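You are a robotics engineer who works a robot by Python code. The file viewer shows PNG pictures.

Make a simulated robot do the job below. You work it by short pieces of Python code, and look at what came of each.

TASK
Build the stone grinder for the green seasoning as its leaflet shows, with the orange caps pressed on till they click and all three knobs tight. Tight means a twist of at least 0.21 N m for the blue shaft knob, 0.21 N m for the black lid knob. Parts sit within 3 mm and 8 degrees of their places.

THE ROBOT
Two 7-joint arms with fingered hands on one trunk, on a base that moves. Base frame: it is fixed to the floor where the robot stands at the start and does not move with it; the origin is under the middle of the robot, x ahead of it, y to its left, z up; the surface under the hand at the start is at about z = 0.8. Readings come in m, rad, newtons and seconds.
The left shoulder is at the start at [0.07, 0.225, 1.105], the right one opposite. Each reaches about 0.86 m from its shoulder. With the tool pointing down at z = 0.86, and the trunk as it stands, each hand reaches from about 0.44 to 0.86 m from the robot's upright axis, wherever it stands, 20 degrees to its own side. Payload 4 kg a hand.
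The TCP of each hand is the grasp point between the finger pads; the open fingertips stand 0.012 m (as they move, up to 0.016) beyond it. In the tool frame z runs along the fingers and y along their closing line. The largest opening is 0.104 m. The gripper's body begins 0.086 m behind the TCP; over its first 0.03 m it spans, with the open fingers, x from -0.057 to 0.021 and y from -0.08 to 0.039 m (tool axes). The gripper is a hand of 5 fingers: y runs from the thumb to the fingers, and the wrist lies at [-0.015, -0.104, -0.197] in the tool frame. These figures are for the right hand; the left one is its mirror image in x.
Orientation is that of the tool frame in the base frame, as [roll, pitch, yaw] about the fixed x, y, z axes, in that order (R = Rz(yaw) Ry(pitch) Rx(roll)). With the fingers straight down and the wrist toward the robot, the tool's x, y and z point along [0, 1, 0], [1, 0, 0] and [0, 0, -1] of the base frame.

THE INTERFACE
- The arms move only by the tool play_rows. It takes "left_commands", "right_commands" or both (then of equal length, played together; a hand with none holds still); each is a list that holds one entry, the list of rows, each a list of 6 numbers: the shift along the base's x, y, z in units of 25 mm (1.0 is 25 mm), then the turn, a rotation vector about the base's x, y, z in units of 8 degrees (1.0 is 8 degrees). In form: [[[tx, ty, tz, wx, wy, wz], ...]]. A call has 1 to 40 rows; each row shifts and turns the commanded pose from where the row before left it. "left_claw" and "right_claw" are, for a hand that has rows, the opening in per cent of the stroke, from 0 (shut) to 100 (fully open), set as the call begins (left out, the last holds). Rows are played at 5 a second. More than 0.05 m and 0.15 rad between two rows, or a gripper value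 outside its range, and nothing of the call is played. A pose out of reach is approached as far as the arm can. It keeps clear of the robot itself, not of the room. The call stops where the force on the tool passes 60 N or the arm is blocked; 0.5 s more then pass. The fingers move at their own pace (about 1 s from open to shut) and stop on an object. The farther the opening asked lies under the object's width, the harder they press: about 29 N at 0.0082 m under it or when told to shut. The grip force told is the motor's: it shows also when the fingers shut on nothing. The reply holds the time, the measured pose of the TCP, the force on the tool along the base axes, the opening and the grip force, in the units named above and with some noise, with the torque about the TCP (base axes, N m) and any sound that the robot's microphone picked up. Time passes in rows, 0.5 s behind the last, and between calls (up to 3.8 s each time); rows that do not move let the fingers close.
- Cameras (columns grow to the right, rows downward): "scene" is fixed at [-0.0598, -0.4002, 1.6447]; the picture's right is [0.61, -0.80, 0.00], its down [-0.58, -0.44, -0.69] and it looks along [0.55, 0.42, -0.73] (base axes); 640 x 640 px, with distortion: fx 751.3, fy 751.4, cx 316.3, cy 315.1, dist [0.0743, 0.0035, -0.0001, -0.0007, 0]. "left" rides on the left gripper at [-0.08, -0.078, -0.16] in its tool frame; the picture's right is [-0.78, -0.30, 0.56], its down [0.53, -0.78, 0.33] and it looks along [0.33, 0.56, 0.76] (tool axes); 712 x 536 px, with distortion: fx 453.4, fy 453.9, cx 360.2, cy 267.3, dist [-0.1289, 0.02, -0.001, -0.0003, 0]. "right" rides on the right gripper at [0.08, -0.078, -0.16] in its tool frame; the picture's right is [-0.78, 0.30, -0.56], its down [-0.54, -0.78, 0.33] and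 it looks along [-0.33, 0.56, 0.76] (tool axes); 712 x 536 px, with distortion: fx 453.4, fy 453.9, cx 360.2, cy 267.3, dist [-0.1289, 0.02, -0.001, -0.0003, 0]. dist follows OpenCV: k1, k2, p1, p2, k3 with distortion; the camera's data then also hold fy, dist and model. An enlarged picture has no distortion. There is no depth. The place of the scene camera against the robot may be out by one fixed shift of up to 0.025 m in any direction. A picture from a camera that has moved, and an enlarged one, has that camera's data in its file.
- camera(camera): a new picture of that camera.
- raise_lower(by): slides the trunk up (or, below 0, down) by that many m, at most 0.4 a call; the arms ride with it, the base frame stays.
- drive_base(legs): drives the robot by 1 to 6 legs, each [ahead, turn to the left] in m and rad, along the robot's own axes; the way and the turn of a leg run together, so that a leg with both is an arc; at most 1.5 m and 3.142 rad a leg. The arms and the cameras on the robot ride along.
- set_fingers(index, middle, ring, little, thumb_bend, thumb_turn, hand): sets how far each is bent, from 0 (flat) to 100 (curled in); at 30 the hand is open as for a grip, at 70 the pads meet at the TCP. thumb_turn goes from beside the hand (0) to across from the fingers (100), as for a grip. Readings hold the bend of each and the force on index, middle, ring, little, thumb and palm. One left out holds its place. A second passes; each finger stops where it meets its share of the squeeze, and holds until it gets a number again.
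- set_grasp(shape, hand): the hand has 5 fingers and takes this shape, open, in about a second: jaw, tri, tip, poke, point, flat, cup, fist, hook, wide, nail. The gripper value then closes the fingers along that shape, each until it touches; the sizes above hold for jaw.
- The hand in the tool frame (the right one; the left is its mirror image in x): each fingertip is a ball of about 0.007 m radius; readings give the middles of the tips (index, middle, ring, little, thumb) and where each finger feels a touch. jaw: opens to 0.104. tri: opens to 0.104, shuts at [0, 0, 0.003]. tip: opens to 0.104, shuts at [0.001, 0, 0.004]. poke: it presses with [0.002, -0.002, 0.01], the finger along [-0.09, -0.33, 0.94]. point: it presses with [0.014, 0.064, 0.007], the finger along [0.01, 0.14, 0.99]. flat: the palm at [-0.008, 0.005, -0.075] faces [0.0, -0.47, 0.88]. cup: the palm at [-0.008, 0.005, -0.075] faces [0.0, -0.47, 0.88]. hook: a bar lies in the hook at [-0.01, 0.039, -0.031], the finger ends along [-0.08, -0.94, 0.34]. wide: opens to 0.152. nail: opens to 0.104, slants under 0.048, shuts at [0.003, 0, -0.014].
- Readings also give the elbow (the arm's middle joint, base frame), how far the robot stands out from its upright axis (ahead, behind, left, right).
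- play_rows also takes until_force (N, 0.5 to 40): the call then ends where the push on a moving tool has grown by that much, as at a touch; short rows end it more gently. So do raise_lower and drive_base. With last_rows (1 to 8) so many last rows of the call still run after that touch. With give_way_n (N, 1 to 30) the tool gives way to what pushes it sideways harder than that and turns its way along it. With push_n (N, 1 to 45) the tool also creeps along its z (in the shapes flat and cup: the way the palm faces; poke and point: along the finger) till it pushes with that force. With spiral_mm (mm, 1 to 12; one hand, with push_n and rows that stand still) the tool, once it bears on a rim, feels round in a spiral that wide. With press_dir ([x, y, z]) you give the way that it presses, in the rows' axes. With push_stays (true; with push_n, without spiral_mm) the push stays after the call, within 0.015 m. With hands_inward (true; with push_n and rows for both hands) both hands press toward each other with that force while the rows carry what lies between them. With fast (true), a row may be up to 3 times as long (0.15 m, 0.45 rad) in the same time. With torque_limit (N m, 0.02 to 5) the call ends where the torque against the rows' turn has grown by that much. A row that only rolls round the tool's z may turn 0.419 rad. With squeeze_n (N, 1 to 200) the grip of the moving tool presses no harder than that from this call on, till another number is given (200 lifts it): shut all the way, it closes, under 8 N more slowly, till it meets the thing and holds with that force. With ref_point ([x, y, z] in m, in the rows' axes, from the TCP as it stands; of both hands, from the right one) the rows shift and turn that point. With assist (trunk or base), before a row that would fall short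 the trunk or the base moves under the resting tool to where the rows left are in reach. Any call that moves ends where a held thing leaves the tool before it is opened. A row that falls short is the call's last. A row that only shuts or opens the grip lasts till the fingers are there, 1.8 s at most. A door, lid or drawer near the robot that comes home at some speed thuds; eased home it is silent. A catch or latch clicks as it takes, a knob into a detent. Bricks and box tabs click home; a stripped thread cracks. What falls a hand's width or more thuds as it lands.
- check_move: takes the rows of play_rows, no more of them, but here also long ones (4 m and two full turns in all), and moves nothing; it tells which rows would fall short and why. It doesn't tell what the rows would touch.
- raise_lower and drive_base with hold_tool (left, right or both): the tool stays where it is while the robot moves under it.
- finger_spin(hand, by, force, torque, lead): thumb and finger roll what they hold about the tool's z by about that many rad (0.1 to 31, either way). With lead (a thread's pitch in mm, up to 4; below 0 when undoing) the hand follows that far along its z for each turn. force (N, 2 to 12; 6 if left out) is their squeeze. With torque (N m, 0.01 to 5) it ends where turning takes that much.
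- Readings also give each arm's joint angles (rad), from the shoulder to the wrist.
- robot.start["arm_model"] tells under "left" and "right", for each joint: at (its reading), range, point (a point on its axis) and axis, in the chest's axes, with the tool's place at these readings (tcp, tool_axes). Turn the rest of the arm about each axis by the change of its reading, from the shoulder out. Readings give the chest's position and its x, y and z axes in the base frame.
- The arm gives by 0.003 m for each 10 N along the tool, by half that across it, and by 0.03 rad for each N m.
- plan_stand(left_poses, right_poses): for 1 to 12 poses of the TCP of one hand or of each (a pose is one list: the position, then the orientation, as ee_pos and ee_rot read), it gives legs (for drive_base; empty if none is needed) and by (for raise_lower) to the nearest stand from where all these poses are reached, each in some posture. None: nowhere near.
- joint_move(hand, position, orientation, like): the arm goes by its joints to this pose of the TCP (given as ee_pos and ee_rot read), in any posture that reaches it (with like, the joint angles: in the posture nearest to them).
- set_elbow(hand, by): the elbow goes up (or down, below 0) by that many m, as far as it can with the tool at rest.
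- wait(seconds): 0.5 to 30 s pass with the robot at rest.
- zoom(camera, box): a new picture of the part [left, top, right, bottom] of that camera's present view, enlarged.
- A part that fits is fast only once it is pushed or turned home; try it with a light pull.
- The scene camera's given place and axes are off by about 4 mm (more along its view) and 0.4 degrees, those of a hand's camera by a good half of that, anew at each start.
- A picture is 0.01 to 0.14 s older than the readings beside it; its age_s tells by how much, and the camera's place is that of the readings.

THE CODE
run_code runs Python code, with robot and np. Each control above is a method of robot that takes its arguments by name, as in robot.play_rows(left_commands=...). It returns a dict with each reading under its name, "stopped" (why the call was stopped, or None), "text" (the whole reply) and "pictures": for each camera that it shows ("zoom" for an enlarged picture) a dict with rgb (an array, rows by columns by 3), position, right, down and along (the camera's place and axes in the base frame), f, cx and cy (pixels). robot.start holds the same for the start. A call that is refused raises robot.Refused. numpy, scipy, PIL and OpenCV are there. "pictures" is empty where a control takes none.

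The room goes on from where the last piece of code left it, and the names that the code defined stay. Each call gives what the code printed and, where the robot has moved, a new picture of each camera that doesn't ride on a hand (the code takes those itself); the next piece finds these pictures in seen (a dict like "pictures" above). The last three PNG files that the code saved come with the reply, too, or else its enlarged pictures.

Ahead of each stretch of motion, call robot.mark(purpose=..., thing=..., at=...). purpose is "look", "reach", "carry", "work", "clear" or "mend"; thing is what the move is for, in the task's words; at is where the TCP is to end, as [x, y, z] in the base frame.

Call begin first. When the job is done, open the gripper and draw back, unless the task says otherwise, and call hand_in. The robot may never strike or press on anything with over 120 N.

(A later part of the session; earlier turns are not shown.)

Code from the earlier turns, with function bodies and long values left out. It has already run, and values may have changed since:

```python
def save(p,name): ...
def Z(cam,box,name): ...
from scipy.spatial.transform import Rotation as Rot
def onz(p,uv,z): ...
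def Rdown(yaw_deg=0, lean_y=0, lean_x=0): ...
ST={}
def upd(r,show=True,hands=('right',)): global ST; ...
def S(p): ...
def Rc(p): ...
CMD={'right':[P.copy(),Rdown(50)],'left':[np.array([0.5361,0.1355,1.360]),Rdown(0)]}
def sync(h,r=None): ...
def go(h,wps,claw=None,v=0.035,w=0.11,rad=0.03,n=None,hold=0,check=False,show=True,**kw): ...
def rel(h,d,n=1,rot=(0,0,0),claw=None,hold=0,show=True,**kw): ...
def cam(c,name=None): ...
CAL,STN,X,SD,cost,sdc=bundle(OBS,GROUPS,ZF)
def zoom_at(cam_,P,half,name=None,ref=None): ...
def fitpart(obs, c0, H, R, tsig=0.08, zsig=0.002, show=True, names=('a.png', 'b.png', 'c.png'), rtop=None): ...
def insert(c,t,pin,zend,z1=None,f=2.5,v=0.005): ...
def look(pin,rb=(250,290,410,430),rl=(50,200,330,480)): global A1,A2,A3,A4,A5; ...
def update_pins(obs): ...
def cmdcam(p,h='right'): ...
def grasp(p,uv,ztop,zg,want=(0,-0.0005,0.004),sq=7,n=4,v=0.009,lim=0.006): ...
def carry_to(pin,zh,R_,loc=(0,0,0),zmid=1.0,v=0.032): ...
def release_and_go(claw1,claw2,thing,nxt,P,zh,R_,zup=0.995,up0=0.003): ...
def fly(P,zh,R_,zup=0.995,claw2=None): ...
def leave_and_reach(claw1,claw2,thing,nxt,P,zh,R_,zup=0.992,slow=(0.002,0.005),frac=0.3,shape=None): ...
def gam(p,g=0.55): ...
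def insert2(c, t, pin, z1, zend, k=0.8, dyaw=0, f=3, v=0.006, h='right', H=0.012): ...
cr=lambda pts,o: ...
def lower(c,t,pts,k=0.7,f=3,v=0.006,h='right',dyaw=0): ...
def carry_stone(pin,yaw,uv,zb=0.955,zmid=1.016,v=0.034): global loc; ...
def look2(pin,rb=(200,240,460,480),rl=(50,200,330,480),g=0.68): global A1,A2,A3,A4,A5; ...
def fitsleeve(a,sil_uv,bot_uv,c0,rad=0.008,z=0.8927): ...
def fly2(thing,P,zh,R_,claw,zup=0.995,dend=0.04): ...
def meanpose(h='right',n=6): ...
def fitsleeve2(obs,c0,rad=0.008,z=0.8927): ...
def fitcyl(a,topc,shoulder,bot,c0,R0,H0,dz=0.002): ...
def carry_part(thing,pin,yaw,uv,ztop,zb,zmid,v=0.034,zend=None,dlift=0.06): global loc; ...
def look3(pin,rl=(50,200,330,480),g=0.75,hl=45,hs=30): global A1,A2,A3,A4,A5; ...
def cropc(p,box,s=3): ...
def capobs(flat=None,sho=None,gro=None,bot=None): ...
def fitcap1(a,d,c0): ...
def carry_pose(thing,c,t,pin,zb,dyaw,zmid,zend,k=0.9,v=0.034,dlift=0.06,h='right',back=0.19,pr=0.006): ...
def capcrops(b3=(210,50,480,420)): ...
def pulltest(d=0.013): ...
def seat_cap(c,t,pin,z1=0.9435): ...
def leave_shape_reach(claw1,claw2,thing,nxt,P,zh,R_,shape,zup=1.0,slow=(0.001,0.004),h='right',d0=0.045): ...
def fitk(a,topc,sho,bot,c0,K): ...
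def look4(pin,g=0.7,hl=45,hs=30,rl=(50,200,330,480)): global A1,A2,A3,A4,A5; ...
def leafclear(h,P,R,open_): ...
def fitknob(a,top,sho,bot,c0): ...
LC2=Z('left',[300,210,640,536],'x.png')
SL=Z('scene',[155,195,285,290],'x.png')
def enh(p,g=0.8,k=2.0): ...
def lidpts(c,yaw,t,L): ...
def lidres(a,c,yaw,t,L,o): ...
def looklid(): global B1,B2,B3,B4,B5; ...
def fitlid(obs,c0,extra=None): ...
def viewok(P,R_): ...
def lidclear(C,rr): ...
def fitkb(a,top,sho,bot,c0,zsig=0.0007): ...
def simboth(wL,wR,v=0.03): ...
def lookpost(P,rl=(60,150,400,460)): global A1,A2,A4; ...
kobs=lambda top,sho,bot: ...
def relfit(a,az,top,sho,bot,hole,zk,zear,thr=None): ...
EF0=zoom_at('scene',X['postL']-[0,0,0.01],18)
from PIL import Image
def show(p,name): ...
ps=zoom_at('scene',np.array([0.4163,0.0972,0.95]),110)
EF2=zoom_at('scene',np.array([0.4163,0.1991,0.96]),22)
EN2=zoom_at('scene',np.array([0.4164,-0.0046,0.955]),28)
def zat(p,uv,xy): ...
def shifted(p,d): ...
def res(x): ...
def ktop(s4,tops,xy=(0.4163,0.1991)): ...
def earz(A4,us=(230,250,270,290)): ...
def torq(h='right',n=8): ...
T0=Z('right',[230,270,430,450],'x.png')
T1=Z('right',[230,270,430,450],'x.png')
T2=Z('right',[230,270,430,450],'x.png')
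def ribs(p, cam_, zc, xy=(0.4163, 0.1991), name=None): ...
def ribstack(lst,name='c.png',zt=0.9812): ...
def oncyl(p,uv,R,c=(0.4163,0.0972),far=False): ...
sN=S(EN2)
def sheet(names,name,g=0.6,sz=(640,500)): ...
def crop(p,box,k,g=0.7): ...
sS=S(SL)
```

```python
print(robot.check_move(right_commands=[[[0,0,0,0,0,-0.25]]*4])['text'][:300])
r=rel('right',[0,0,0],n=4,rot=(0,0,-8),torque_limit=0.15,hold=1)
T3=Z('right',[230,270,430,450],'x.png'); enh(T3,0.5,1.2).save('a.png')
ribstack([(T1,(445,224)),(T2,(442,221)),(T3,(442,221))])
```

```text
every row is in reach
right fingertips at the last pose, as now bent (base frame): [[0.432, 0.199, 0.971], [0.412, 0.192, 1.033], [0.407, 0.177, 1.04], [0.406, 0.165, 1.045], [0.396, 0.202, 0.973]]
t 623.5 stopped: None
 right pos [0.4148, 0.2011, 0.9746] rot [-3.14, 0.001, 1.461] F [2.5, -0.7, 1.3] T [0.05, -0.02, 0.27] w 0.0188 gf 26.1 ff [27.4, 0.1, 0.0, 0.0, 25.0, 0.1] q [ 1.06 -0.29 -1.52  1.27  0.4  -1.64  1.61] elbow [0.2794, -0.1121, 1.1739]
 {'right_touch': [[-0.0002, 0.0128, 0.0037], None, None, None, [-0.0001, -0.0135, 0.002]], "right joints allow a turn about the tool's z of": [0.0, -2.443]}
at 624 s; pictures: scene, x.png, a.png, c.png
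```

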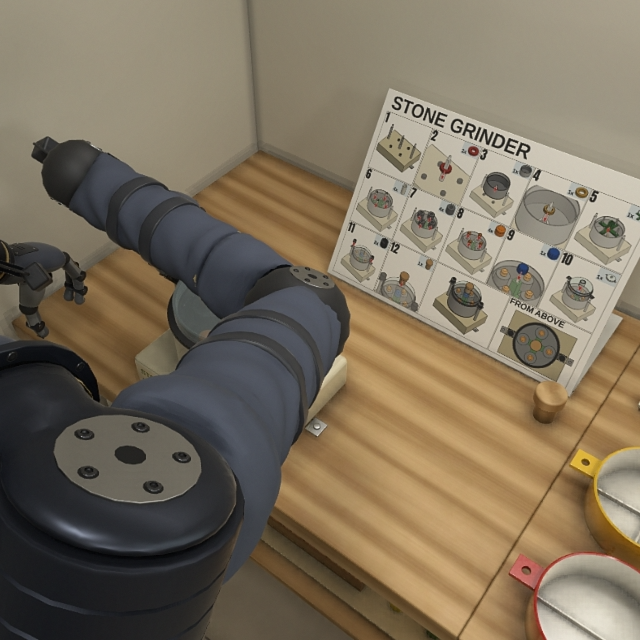

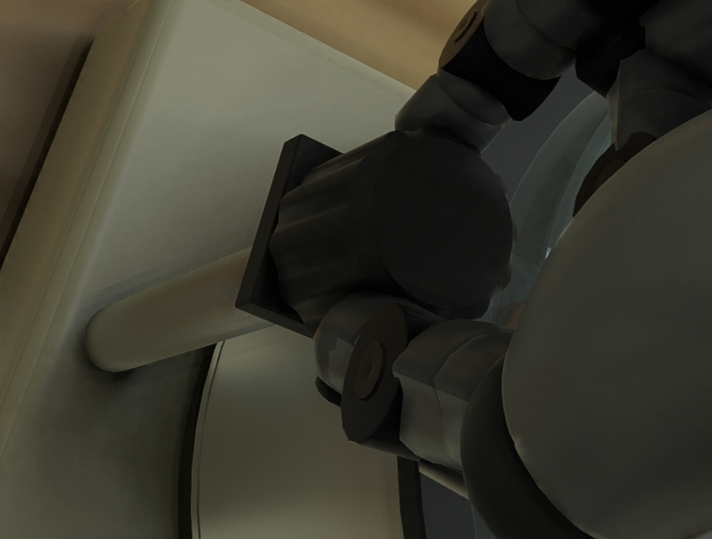

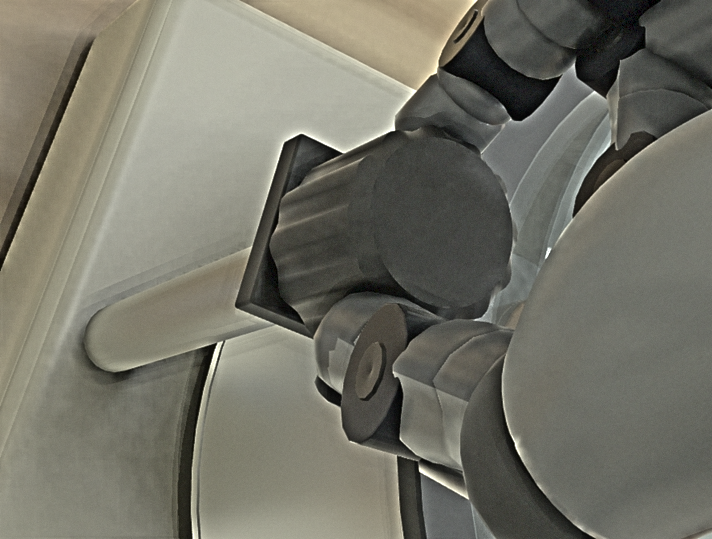

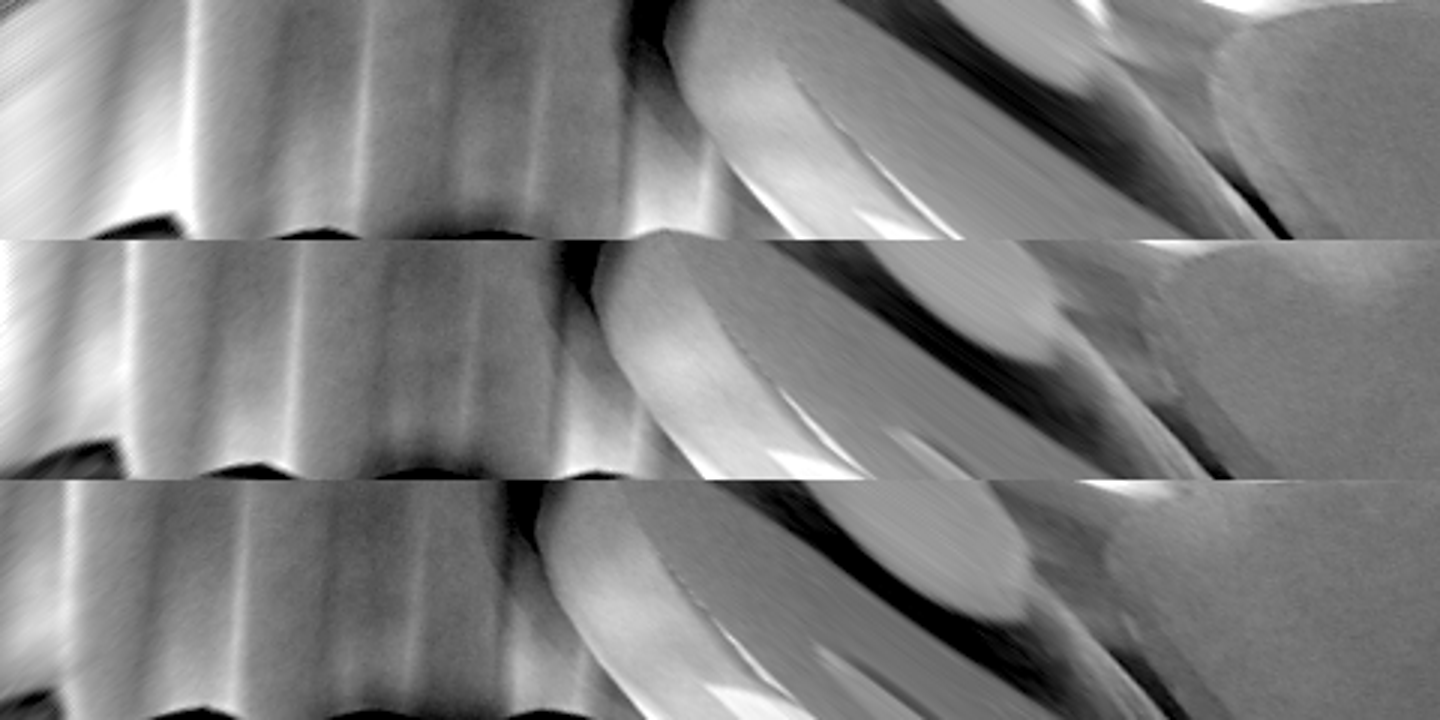

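```python
def stroke(xyz,y0,y1,lim,thing,sq=27,open_=35,step=4.0):
    h='right'; p0,R0=CMD[h]; yaw0=np.degrees(Rot.from_matrix(R0@Rdown(0).T).as_rotvec()[2])
    robot.mark(purpose='work',thing=thing,at=np.round(xyz,3).tolist())
    d=y0-yaw0; n=max(1,int(np.ceil(abs(d)/8.0)))
    rv=Rot.from_matrix(Rdown(y0)@R0.T).as_rotvec(degrees=True)
    rows=[[0.]*6]+[np.r_[(np.array(xyz)-p0)/n/0.025,rv/n/8].tolist()]*n
    r=upd(robot.play_rows(right_commands=[rows],right_claw=float(open_)),False,(h,))
    if r['stopped']: print(r['stopped']); sync(h); return r
    CMD[h]=[np.array(xyz,float),Rdown(y0)]
    print('open: F',r['right_force'],r['right_finger forces'])
    r=rel(h,[0,0,0],n=2,claw=0,squeeze_n=sq,show=False); print('shut: F',r['right_force'],r['right_ft_torque'],r['right_finger forces'])
    Pa=Z('right',[230,270,430,450],'x.png')
    n=int(np.ceil((y0-y1)/step)); r=rel(h,[0,0,0],n=n,rot=(0,0,y1-y0),torque_limit=lim,hold=1)
    Pb=Z('right',[230,270,430,450],'x.png')
    return Pa,Pb
Ta,Tb=stroke([0.4152,0.2,0.975],37,-6,0.38,'second black lid knob')
enh(Ta,0.5,1.2).save('a.png');enh(Tb,0.5,1.2).save('b.png')
ribstack([(T3,(442,221)),(Ta,(442,221)),(Tb,(442,221))])
```

```text
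open: F [1.0, -0.2, -0.3] [0.0, 0.0, 0.0, 0.0, 0.1, 0.0]
shut: F [-1.1, 2.5, 1.0] [0.04, 0.02, 0.13] [26.3, 0.1, 0.1, 0.0, 24.5, 0.0]
t 630.4 stopped: stopped in row 9 (right hand): the held thing left the tool; the commanded pose is now the measured one
 right pos [0.4241, 0.2043, 0.9749] rot [3.134, -0.002, 1.653] F [12.0, 6.7, -0.1] T [0.02, 0.02, 0.04] w 0.0124 gf 26.9 ff [13.3, 0.0, 0.0, 0.0, 0.0, 0.0] q [ 1.08 -0.23 -1.53  1.32  0.42 -1.51  1.46] elbow [0.2858, -0.1271, 1.1764]
 {'right_touch': [[-0.0003, 0.0017, 0.0015], None, None, None, None], "right joints allow a turn about the tool's z of": [0.175, -2.094], 'stopped in row 9 (right hand)': 'the held thing left the tool; the commanded pose is now the measured one'}
at 631 s; pictures: scene, a.png, b.png, c.png
```

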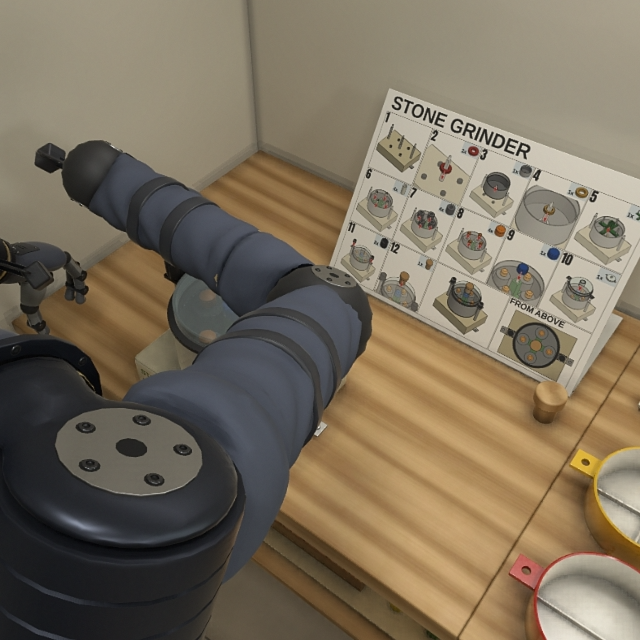

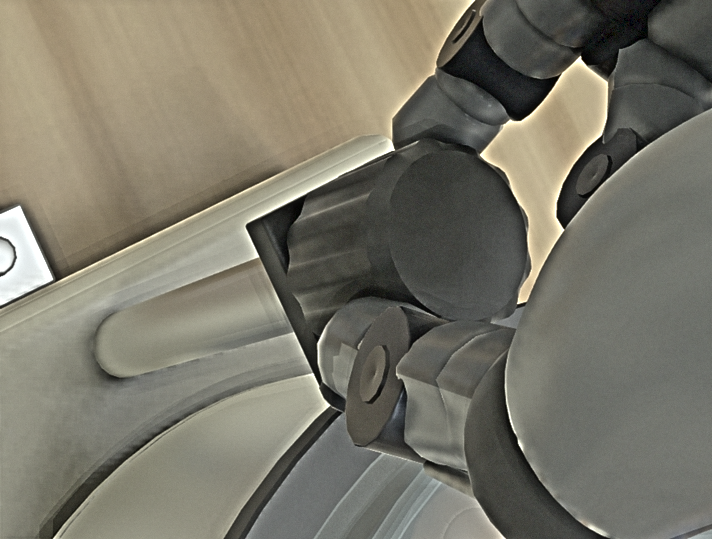

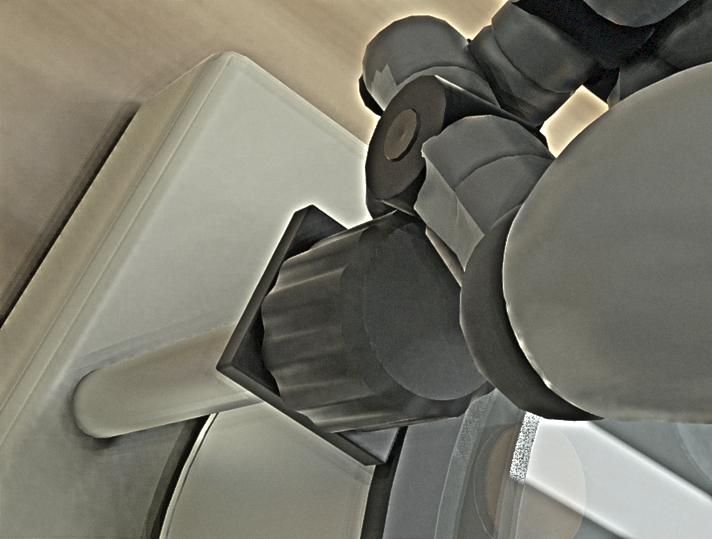

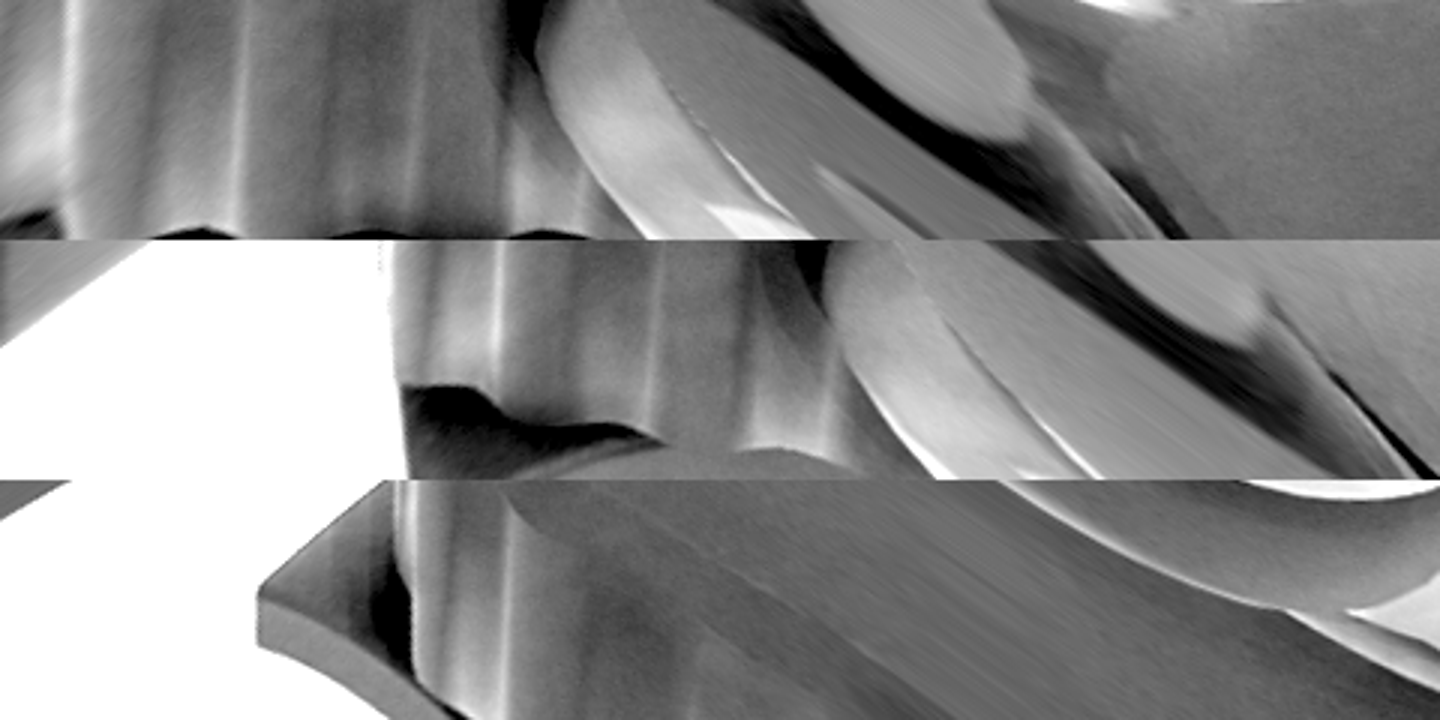

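```python
print(ST['right_fingertips'],ST['right_bend'])
p0,R0=CMD['right']; print([(p0+R0@np.array(f)).round(4) for f in ST['right_fingertips']])
for p,uv in ((T0,(440,221)),(T3,(442,221)),(Ta,(458,236)),(Tb,(432,312))): print(onz(Rc(p),uv,0.9805), p['position'])
pr=cam('right'); enh(pr,0.6,1.0).save('a.png')
```

```text
[[0.0022, 0.0053, 0.0027], [-0.0078, -0.0027, -0.0586], [-0.0249, -0.0057, -0.0658], [-0.0378, -0.0058, -0.0694], [0.0116, 0.0127, -0.0089]] [71.0, 100.0, 100.0, 100.0, 83.0, 99.0]
[array([0.4292, 0.2069, 0.9722]), array([0.4216, 0.1962, 1.0335]), array([0.42  , 0.1788, 1.0406]), array([0.4209, 0.166 , 1.0442]), array([0.4357, 0.2169, 0.9839])]
[0.4163 0.1974 0.9805] [0.3085 0.2364 1.1334]
[0.4137 0.1979 0.9805] [0.345  0.2903 1.1345]
[0.4163 0.198  0.9805] [0.3008 0.2211 1.1348]
[0.4137 0.1992 0.9805] [0.3394 0.2799 1.1335]
at 633 s; pictures: a.png
```

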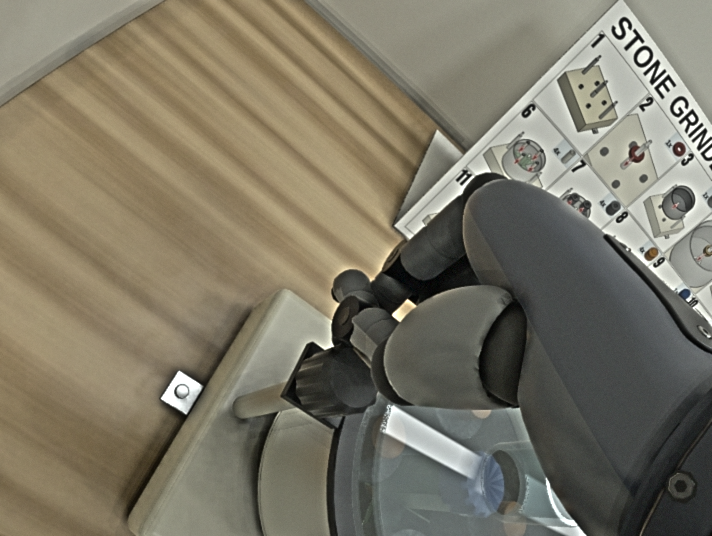

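```python
robot.mark(purpose='mend',thing='second black lid knob',at=[0.416,0.199,1.004])
r=upd(robot.set_fingers(index=56,hand='right'))
sync('right'); p0,R0=CMD['right']
r=go('right',[(p0+[0.001,0.001,0.02],None),(np.array([0.4155,0.1992,1.005]),Rdown(30))],v=0.02,w=0.12,rad=0.008)
r=upd(robot.set_grasp(shape='tri',hand='right'),False)
r=go('right',[(np.array([0.4155,0.1992,0.997]),None)],claw=43,v=0.003,hold=1)
A1=Z('right',[230,270,430,450],'x.png'); enh(A1,0.5,1.2).save('a.png')
A4=zoom_at('scene',X['postL']-[0,0,0.003],28);Image.fromarray(gam(A4,0.6)).save('c.png'); print(earz(A4), r['right_fingertips'])
```

```text
t 635.0 stopped: None
 right pos [0.4174, 0.2034, 0.9756] rot [3.141, -0.002, 1.658] F [1.0, -0.1, 0.1] T [0.0, -0.02, 0.0] w 0.0008 gf 0.0 ff [0.0, 0.1, 0.0, 0.0, 0.0, 0.0] q [ 1.08 -0.23 -1.53  1.33  0.42 -1.52  1.46] elbow [0.2885, -0.1286, 1.171]
 {'right_mean force': [4.14, 2.86, 0.03]}
t 636.7 stopped: None
 right pos [0.4154, 0.1988, 1.0052] rot [3.137, -0.004, 2.093] F [-1.2, -0.1, 0.3] T [0.01, 0.0, -0.01] w 0.0008 gf 0.1 ff [0.0, 0.0, 0.0, 0.0, 0.0, 0.1] q [ 1.15 -0.09 -1.51  1.49  0.58 -1.3   1.09] elbow [0.3102, -0.1777, 1.1936]
 {"right joints allow a turn about the tool's z of": [0.698, -1.745]}
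t 640.3 stopped: None
 right pos [0.4164, 0.1993, 0.9967] rot [3.138, -0.002, 2.093] F [0.2, 0.0, 0.3] T [0.01, -0.03, 0.0] w 0.0438 gf 0.0 ff [0.0, 0.0, 0.1, 0.1, 0.1, 0.0] q [ 1.14 -0.09 -1.52  1.48  0.56 -1.29  1.09] elbow [0.3083, -0.1767, 1.1875]
 {"right joints allow a turn about the tool's z of": [0.698, -1.745]}
[np.float64(0.9498), np.float64(0.9499), np.float64(0.9499), np.float64(0.9498)] [[0.008, 0.0302, 0.0041], [-0.0096, 0.0292, 0.0046], [-0.0248, -0.0068, -0.0544], [-0.0368, -0.0074, -0.061], [0.0007, -0.0299, 0.0031]]
at 640 s; pictures: scene, x.png, a.png, c.png
```

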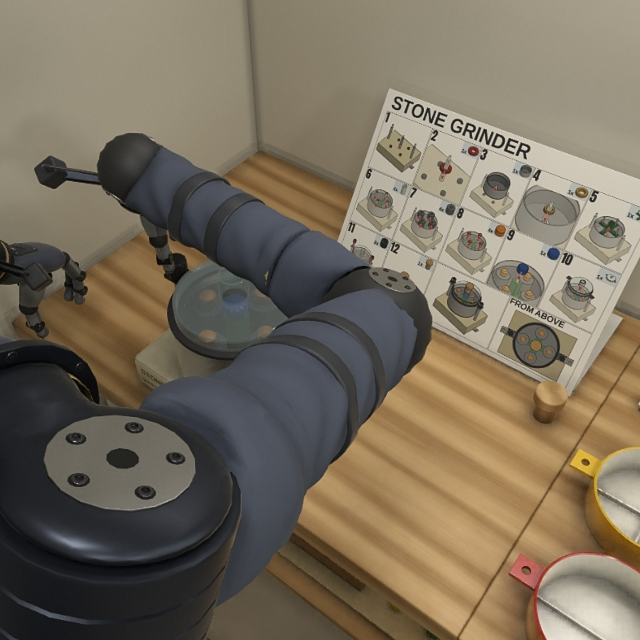

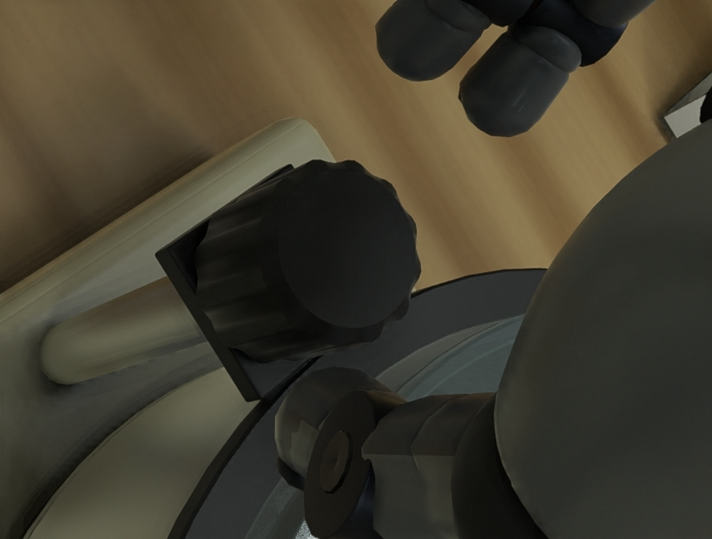

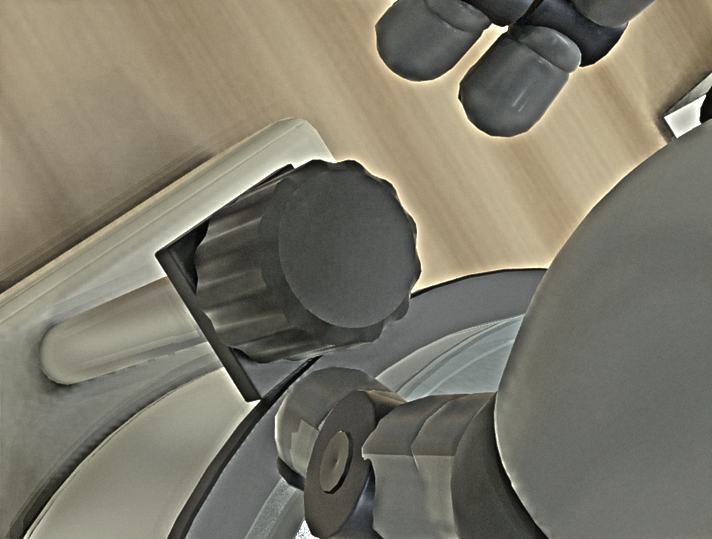

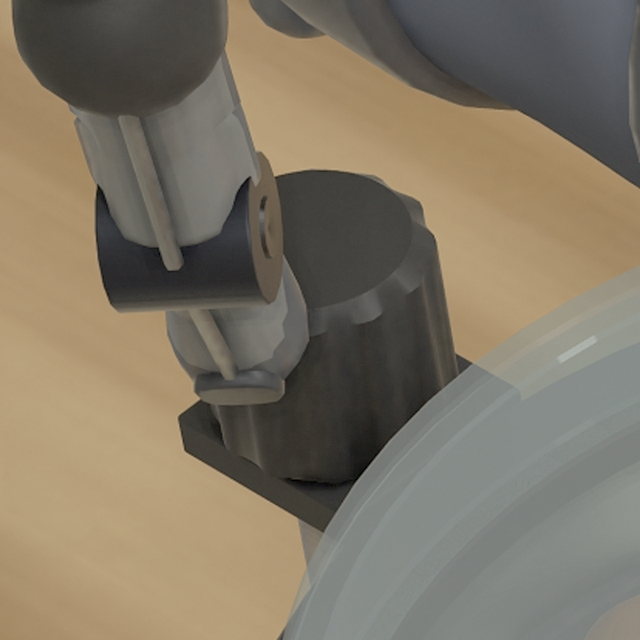

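```python
s4=S(A4)
print('k2 top',ktop(s4,[(285,177),(325,170),(370,180),(402,205),(411,235),(400,268),(370,292),(330,304),(308,306)]))
print('k1 top',ktop(S(EN2),[(207,165),(225,117),(270,90),(320,82),(375,92),(418,122),(434,165),(418,208),(375,237),(320,248),(265,238),(222,207)],xy=(0.4164,-0.0046)))
print('ear top',zat(s4,(179,416),(0.4036,0.2130)),'bottom',zat(s4,(185,451),(0.4036,0.2130)))
B=onz(cmdcam(A1),(346,248),0.9808); print(B,CMD['right'][0],CMD['right'][1].T@(B-CMD['right'][0]))
```

```text
k2 top (array([0.4162, 0.1992, 0.9814]), array([-3.2, -0. , -0.9, -1.7, -1.1,  1.9,  1.1, -2.5, -4.3, -0.7,  0.7]))
k1 top (array([ 0.4166, -0.0048,  0.9803]), array([-2.4,  0.8, -0.6, -1.6, -1.8, -1.5, -0.5,  0.8, -0.7, -1.1, -1.7, -2.5,  1.8, -1.8]))
ear top (np.float64(0.9553), array([-3.3,  0.7])) bottom (np.float64(0.9497), array([-2.2,  0.4]))
[0.4131 0.1999 0.9808] [0.4155 0.1992 0.997 ] [ 0.0018 -0.0017  0.0162]
at 640 s; pictures: none, as the robot has not moved
```

```python
sp=S(ps)
for uv in ((320,587),(250,572),(420,568)): print('drum bottom edge',oncyl(sp,uv,0.0844))
for uv in ((300,465),(200,440),(400,455)): print('ring lower edge',oncyl(sp,uv,0.0868),oncyl(sp,uv,0.088))
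print('post foot',oncyl(sp,(501,573),0.007,c=(0.4164,-0.0046)))
D1=zoom_at('scene',np.array([0.36,0.04,0.90]),60); Image.fromarray(gam(D1,0.7)).save('a.png')
for n in ('SZo','SZp','SZq','SZr','SZs','SZt','SZu','SZv','SZw','SZx'): pass
sheet(['SZa','SZb','SZc'],'b.png',0.8); sheet(['SZo','SZt','SZu'],'c.png',0.8)
```

```text
drum bottom edge [0.3492 0.0461 0.8678]
drum bottom edge [0.335  0.0746 0.8709]
drum bottom edge [0.3853 0.0187 0.8657]
ring lower edge [0.3465 0.0455 0.9536] [0.3457 0.0446 0.955 ]
ring lower edge [0.3302 0.0864 0.956 ] [0.3291 0.0851 0.9578]
ring lower edge [0.3787 0.019  0.9489] [0.3778 0.0181 0.9503]
post foot [ 0.4101 -0.0076  0.8571]
at 640 s; pictures: a.png, b.png, c.png
```

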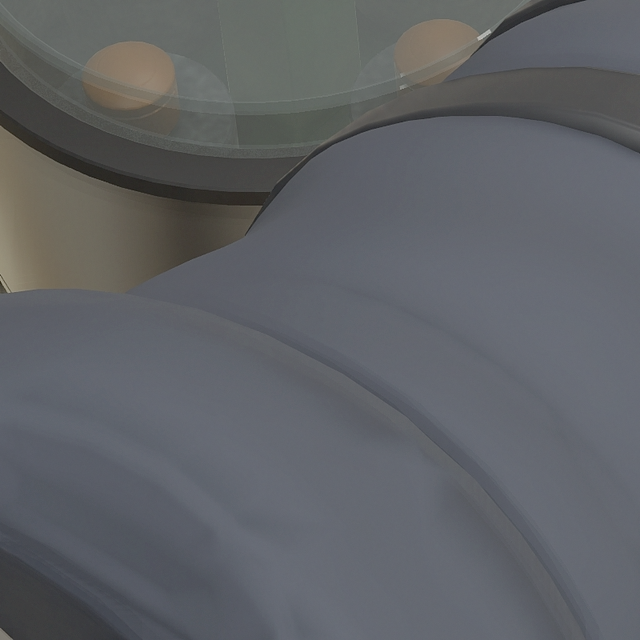

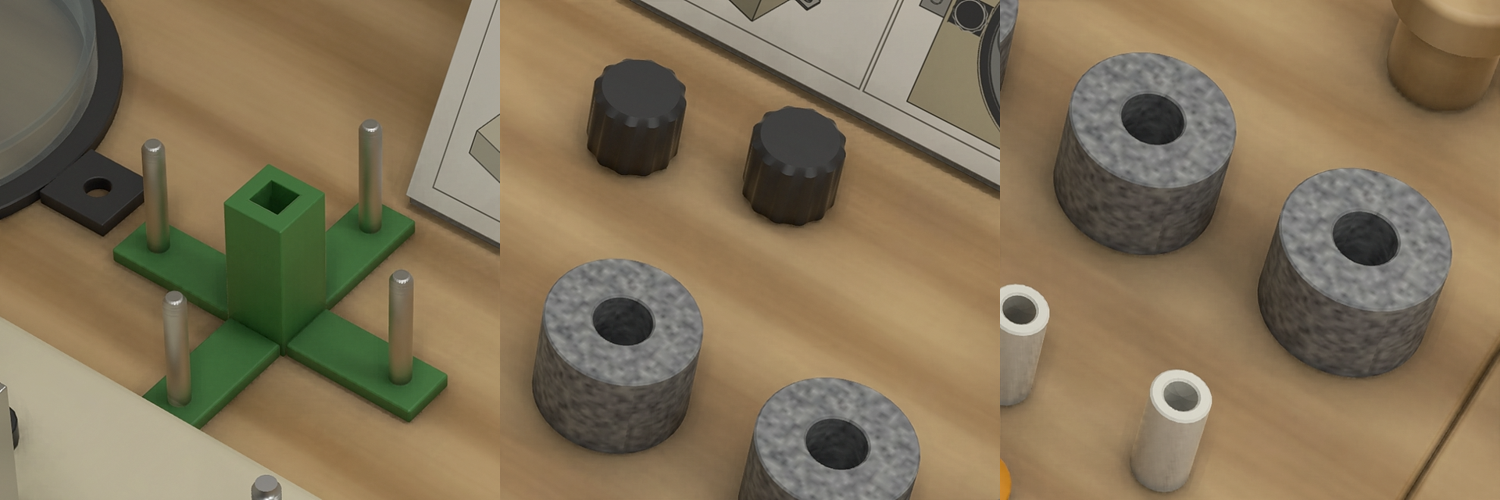

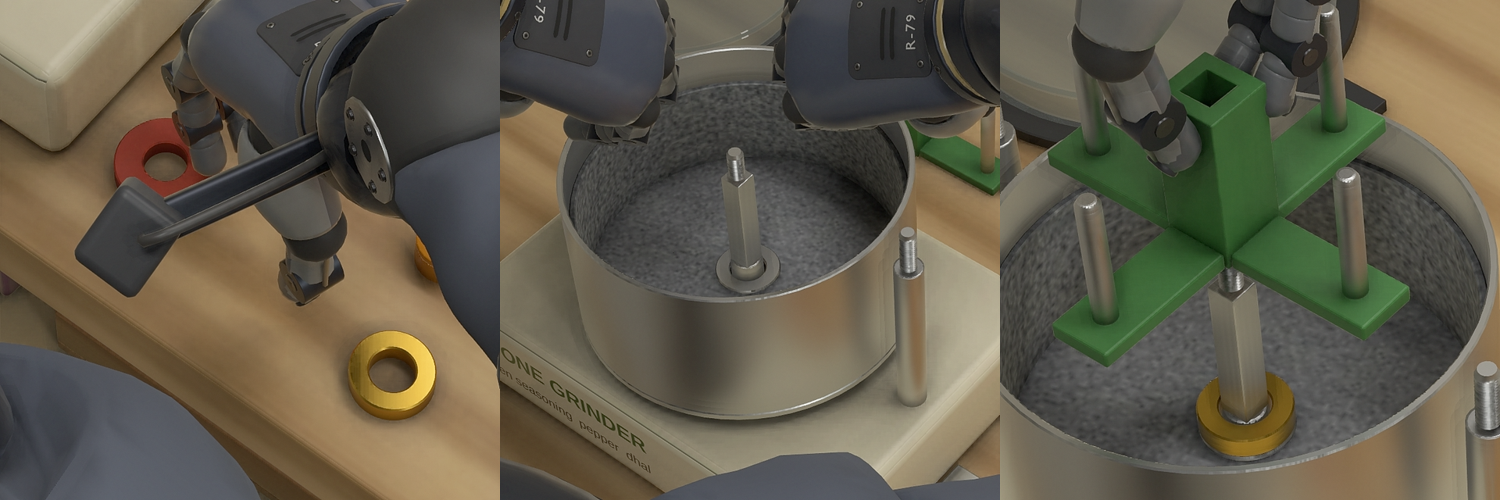

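```python
robot.mark(purpose='work',thing='second black lid knob',at=[0.415,0.2,0.975])
p0,R0=CMD['right']
T=B[:2]-(R0@np.array([-0.0005,-0.0003,0]))[:2]; print(T)
go('right',[(np.r_[T,0.988],Rdown(33)),(np.r_[T,0.9755],None)],v=0.008,rad=0.003,show=False)
r=rel('right',[0,0,0],n=3,claw=0,squeeze_n=27); print(r['right_fingertips'])
Ta=Z('right',[230,270,430,450],'x.png'); enh(Ta,0.5,1.2).save('a.png')
```

```text
[0.4131 0.2005]
t 644.0 stopped: None
 right pos [0.413, 0.2002, 0.9758] rot [-3.142, -0.001, 2.14] F [-3.3, -2.8, 6.3] T [-0.08, 0.28, -0.01] w 0.0193 gf 21.7 ff [9.0, 9.3, 0.1, 0.1, 4.9, 0.0] q [ 1.1  -0.08 -1.54  1.46  0.55 -1.22  1.05] elbow [0.3031, -0.1777, 1.1825]
 {'right_mean force': [0.0, 0.06, 0.56], 'right_touch': [[0.0069, 0.0118, 0.0038], [-0.0072, 0.0133, 0.0035], None, None, [0.004, -0.012, 0.0032]], "right joints allow a turn about the tool's z of": [0.698, -1.745]}
[[0.0085, 0.0158, 0.0032], [-0.0106, 0.0175, 0.004], [-0.0248, -0.0074, -0.0629], [-0.0371, -0.0076, -0.0685], [0.0011, -0.0172, 0.0018]]
at 644 s; pictures: scene, x.png, a.png
```

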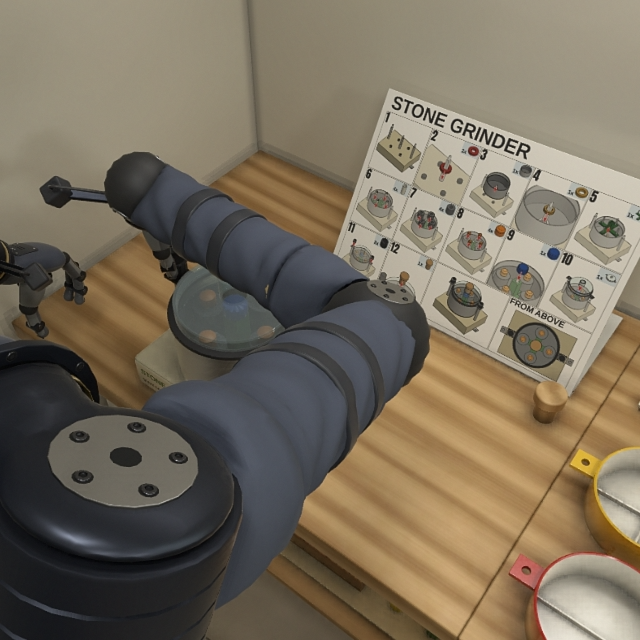

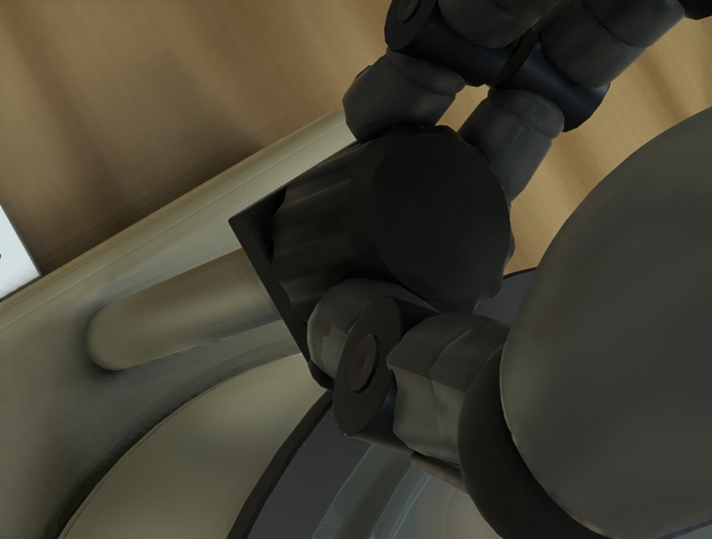

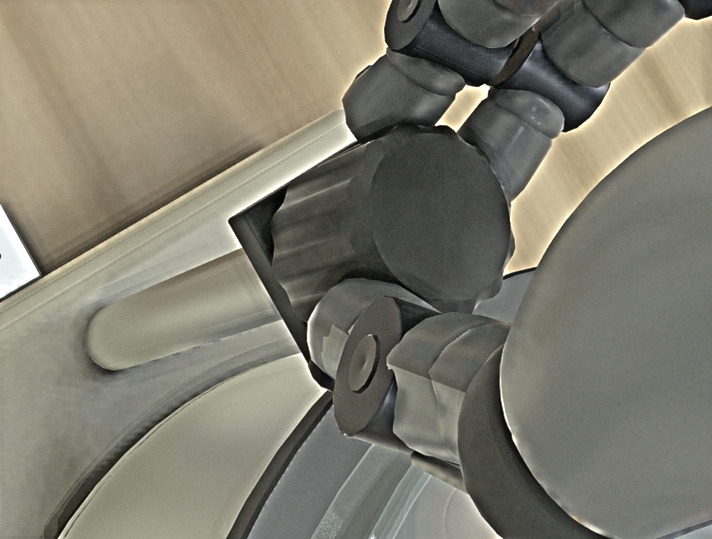

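```python
r=rel('right',[0,0,0],n=12,rot=(0,0,-36),torque_limit=0.37,hold=1)
Tb=Z('right',[230,270,430,450],'x.png'); enh(Tb,0.5,1.2).save('a.png')
ribstack([(Ta,(440,216)),(Tb,(441,218))])
```

```text
t 647.8 stopped: None
 right pos [0.4132, 0.2025, 0.9795] rot [3.135, -0.005, 1.524] F [-1.4, 5.5, 6.0] T [-0.06, -0.06, 0.05] w 0.0116 gf 26.5 ff [23.5, 17.7, 0.1, 0.0, 0.0, 0.0] q [ 1.04 -0.27 -1.5   1.3   0.37 -1.62  1.55] elbow [0.2792, -0.1193, 1.1687]
 {'right_touch': [[0.008, 0.0103, 0.0042], [-0.0071, 0.0157, 0.0063], None, None, None], "right joints allow a turn about the tool's z of": [0.0, -2.269]}
at 648 s; pictures: scene, x.png, a.png, c.png
```

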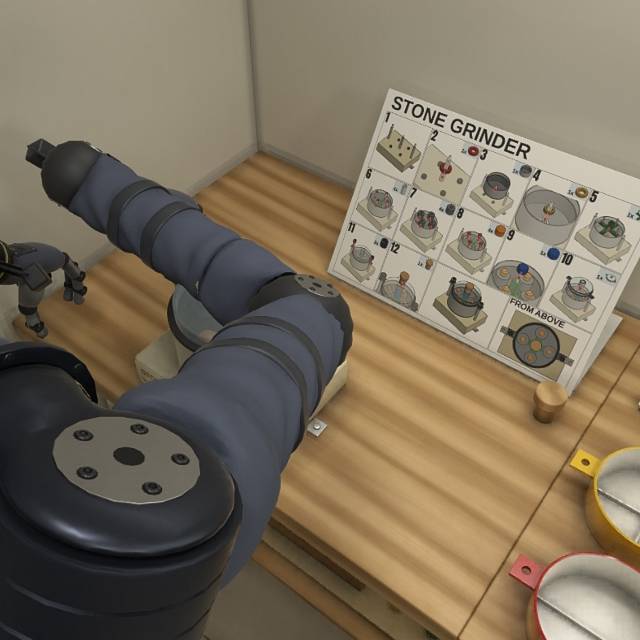

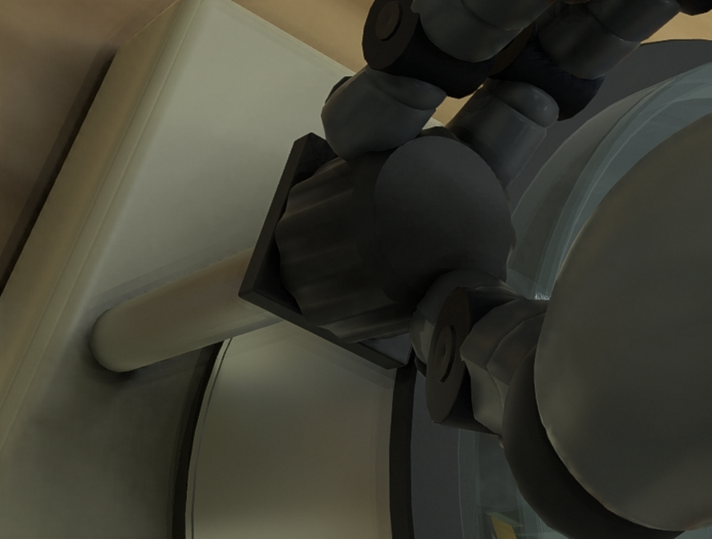

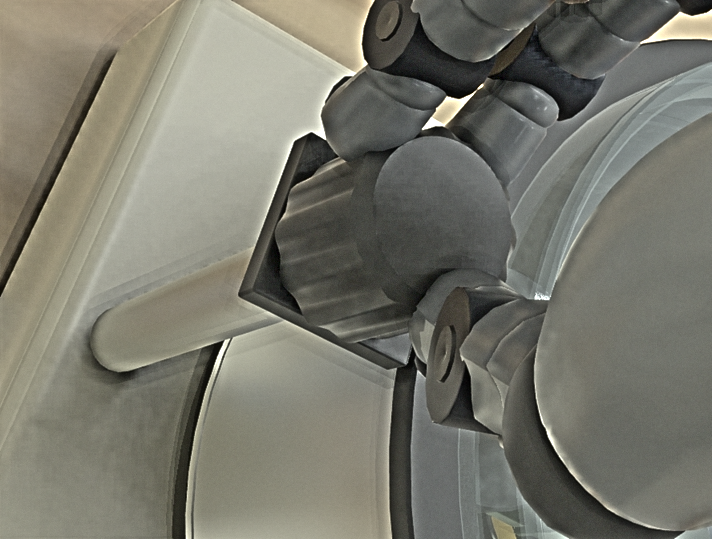

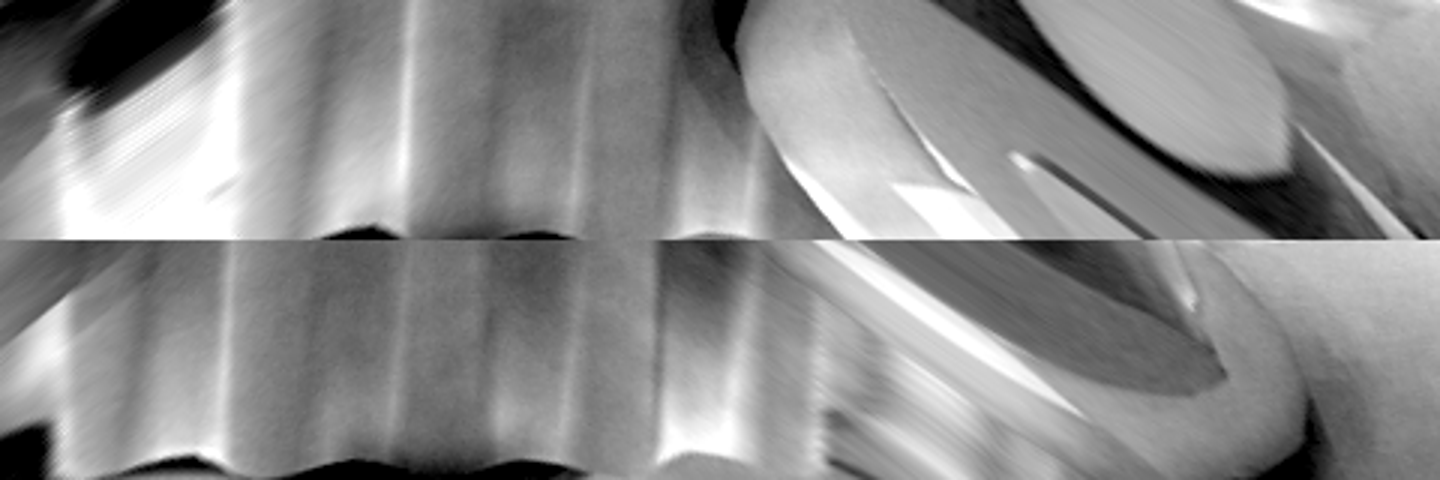

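```python
print(ST['text'])
pr=cam('right'); enh(pr,0.6,1.0).save('a.png')
A4=zoom_at('scene',X['postL']-[0,0,0.003],28);Image.fromarray(gam(A4,0.6)).save('c.png')
pl=cam('left'); save(pl,'b.png')
```

```text
t: 647.8
left_ee_pos: [0.2973, 0.321, 0.8998]
left_ee_rot: [3.139, 0.004, 1.829]
left_force: [-0.8, 0.0, -1.7]
left_ft_torque: [0.01, 0.0, 0.03]
left_grip_width: 0.0542
left_gripper_force: 0.0
left_shape: tri
left_bend: [49.0, 49.0, 95.0, 96.0, 49.0, 100.0]
left_finger forces: [0.0, 0.0, 0.0, 0.0, 0.0, 0.0]
left_fingertips: [[-0.0092, 0.0334, 0.0037], [0.0089, 0.0338, 0.0035], [0.0258, -0.0081, -0.0549], [0.0368, -0.0079, -0.0612], [0.0009, -0.0352, 0.0032]]
left_joint angles: [-0.471, 0.417, 0.105, 2.276, 0.143, -1.203, 0.478]
left_elbow: [-0.1052, 0.3614, 1.0482]
right_ee_pos: [0.4132, 0.2025, 0.9795]
right_ee_rot: [3.135, -0.005, 1.524]
right_force: [-1.4, 5.5, 6.0]
right_ft_torque: [-0.06, -0.06, 0.05]
right_grip_width: 0.0116
right_gripper_force: 26.5
right_shape: tri
right_bend: [65.0, 60.0, 100.0, 100.0, 64.0, 100.0]
right_finger forces: [23.5, 17.7, 0.1, 0.0, 0.0, 0.0]
right_fingertips: [[0.0106, 0.0116, 0.0033], [-0.0092, 0.0187, 0.0061], [-0.0247, -0.005, -0.0662], [-0.0386, -0.0058, -0.0699], [-0.0118, -0.0104, 0.0003]]
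right_touch: [[0.008, 0.0103, 0.0042], [-0.0071, 0.0157, 0.0063], -, -, -]
right_joint angles: [1.042, -0.271, -1.503, 1.302, 0.37, -1.621, 1.55]
right_elbow: [0.2792, -0.1193, 1.1687]
right joints allow a turn about the tool's z of: [0.0, -2.269]
trunk travel left (down, up): [-0.82, 0.12]
robot x, y, heading: [-0.0588, 0.0013, -0.0]
stands out: [0.528, 0.27, 0.429, 0.308]
chest position: [-0.0621, -0.0002, 1.324]
chest axes: [[1.0, -0.0001, 0.0007], [0.0001, 1.0, -0.0004], [-0.0007, 0.0004, 1.0]]
at 648 s; pictures: a.png, c.png, b.png
```

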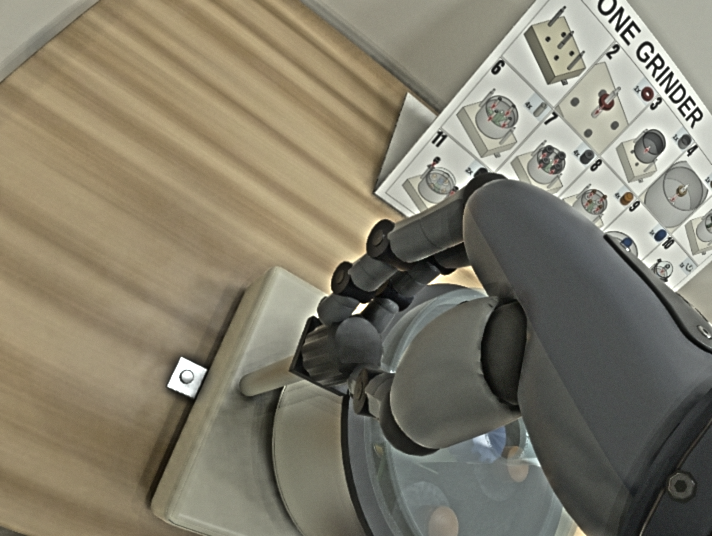

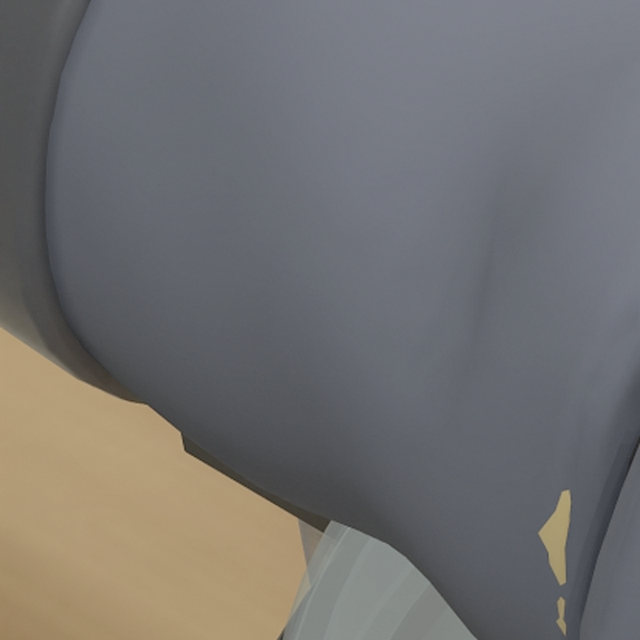

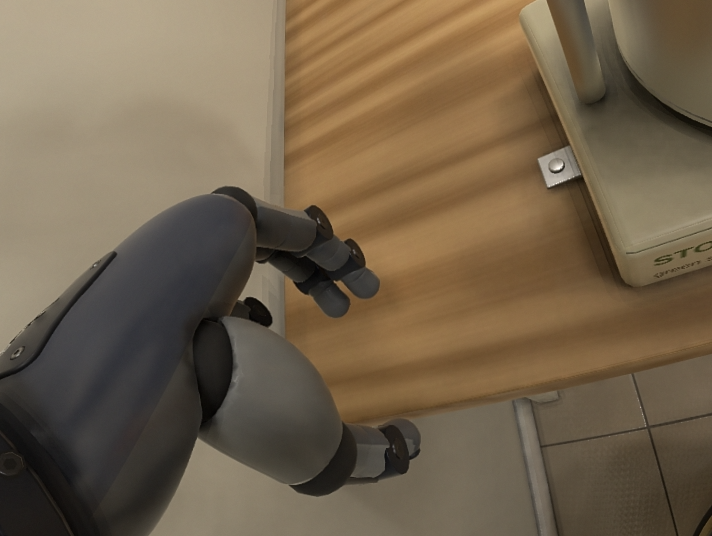

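```python
robot.mark(purpose='mend',thing='second black lid knob',at=[0.414,0.2,0.976])
r=rel('right',[0,0,0],n=2,claw=38); print(r['right_fingertips'])
Tc=Z('right',[230,270,430,450],'x.png'); enh(Tc,0.5,1.2).save('a.png')
A4=zoom_at('scene',X['postL']-[0,0,0.003],28); print(earz(A4))
```

```text
t 650.2 stopped: None
 right pos [0.4139, 0.2037, 0.9779] rot [3.134, -0.004, 1.526] F [-1.3, -0.5, 0.1] T [-0.01, 0.0, 0.02] w 0.0402 gf 0.0 ff [0.0, 0.0, 0.1, 0.0, 0.1, 0.0] q [ 1.04 -0.27 -1.5   1.3   0.37 -1.62  1.55] elbow [0.2786, -0.116, 1.1675]
 {'right_mean force': [0.03, 0.78, 1.22], "right joints allow a turn about the tool's z of": [0.0, -2.269]}
[[0.009, 0.0277, 0.0043], [-0.0093, 0.0266, 0.0039], [-0.0244, -0.0067, -0.0559], [-0.0359, -0.0083, -0.0623], [-0.001, -0.0272, 0.0035]]
[np.float64(0.9498), np.float64(0.9499), np.float64(0.9499), np.float64(0.9498)]
at 650 s; pictures: scene, x.png, a.png
```

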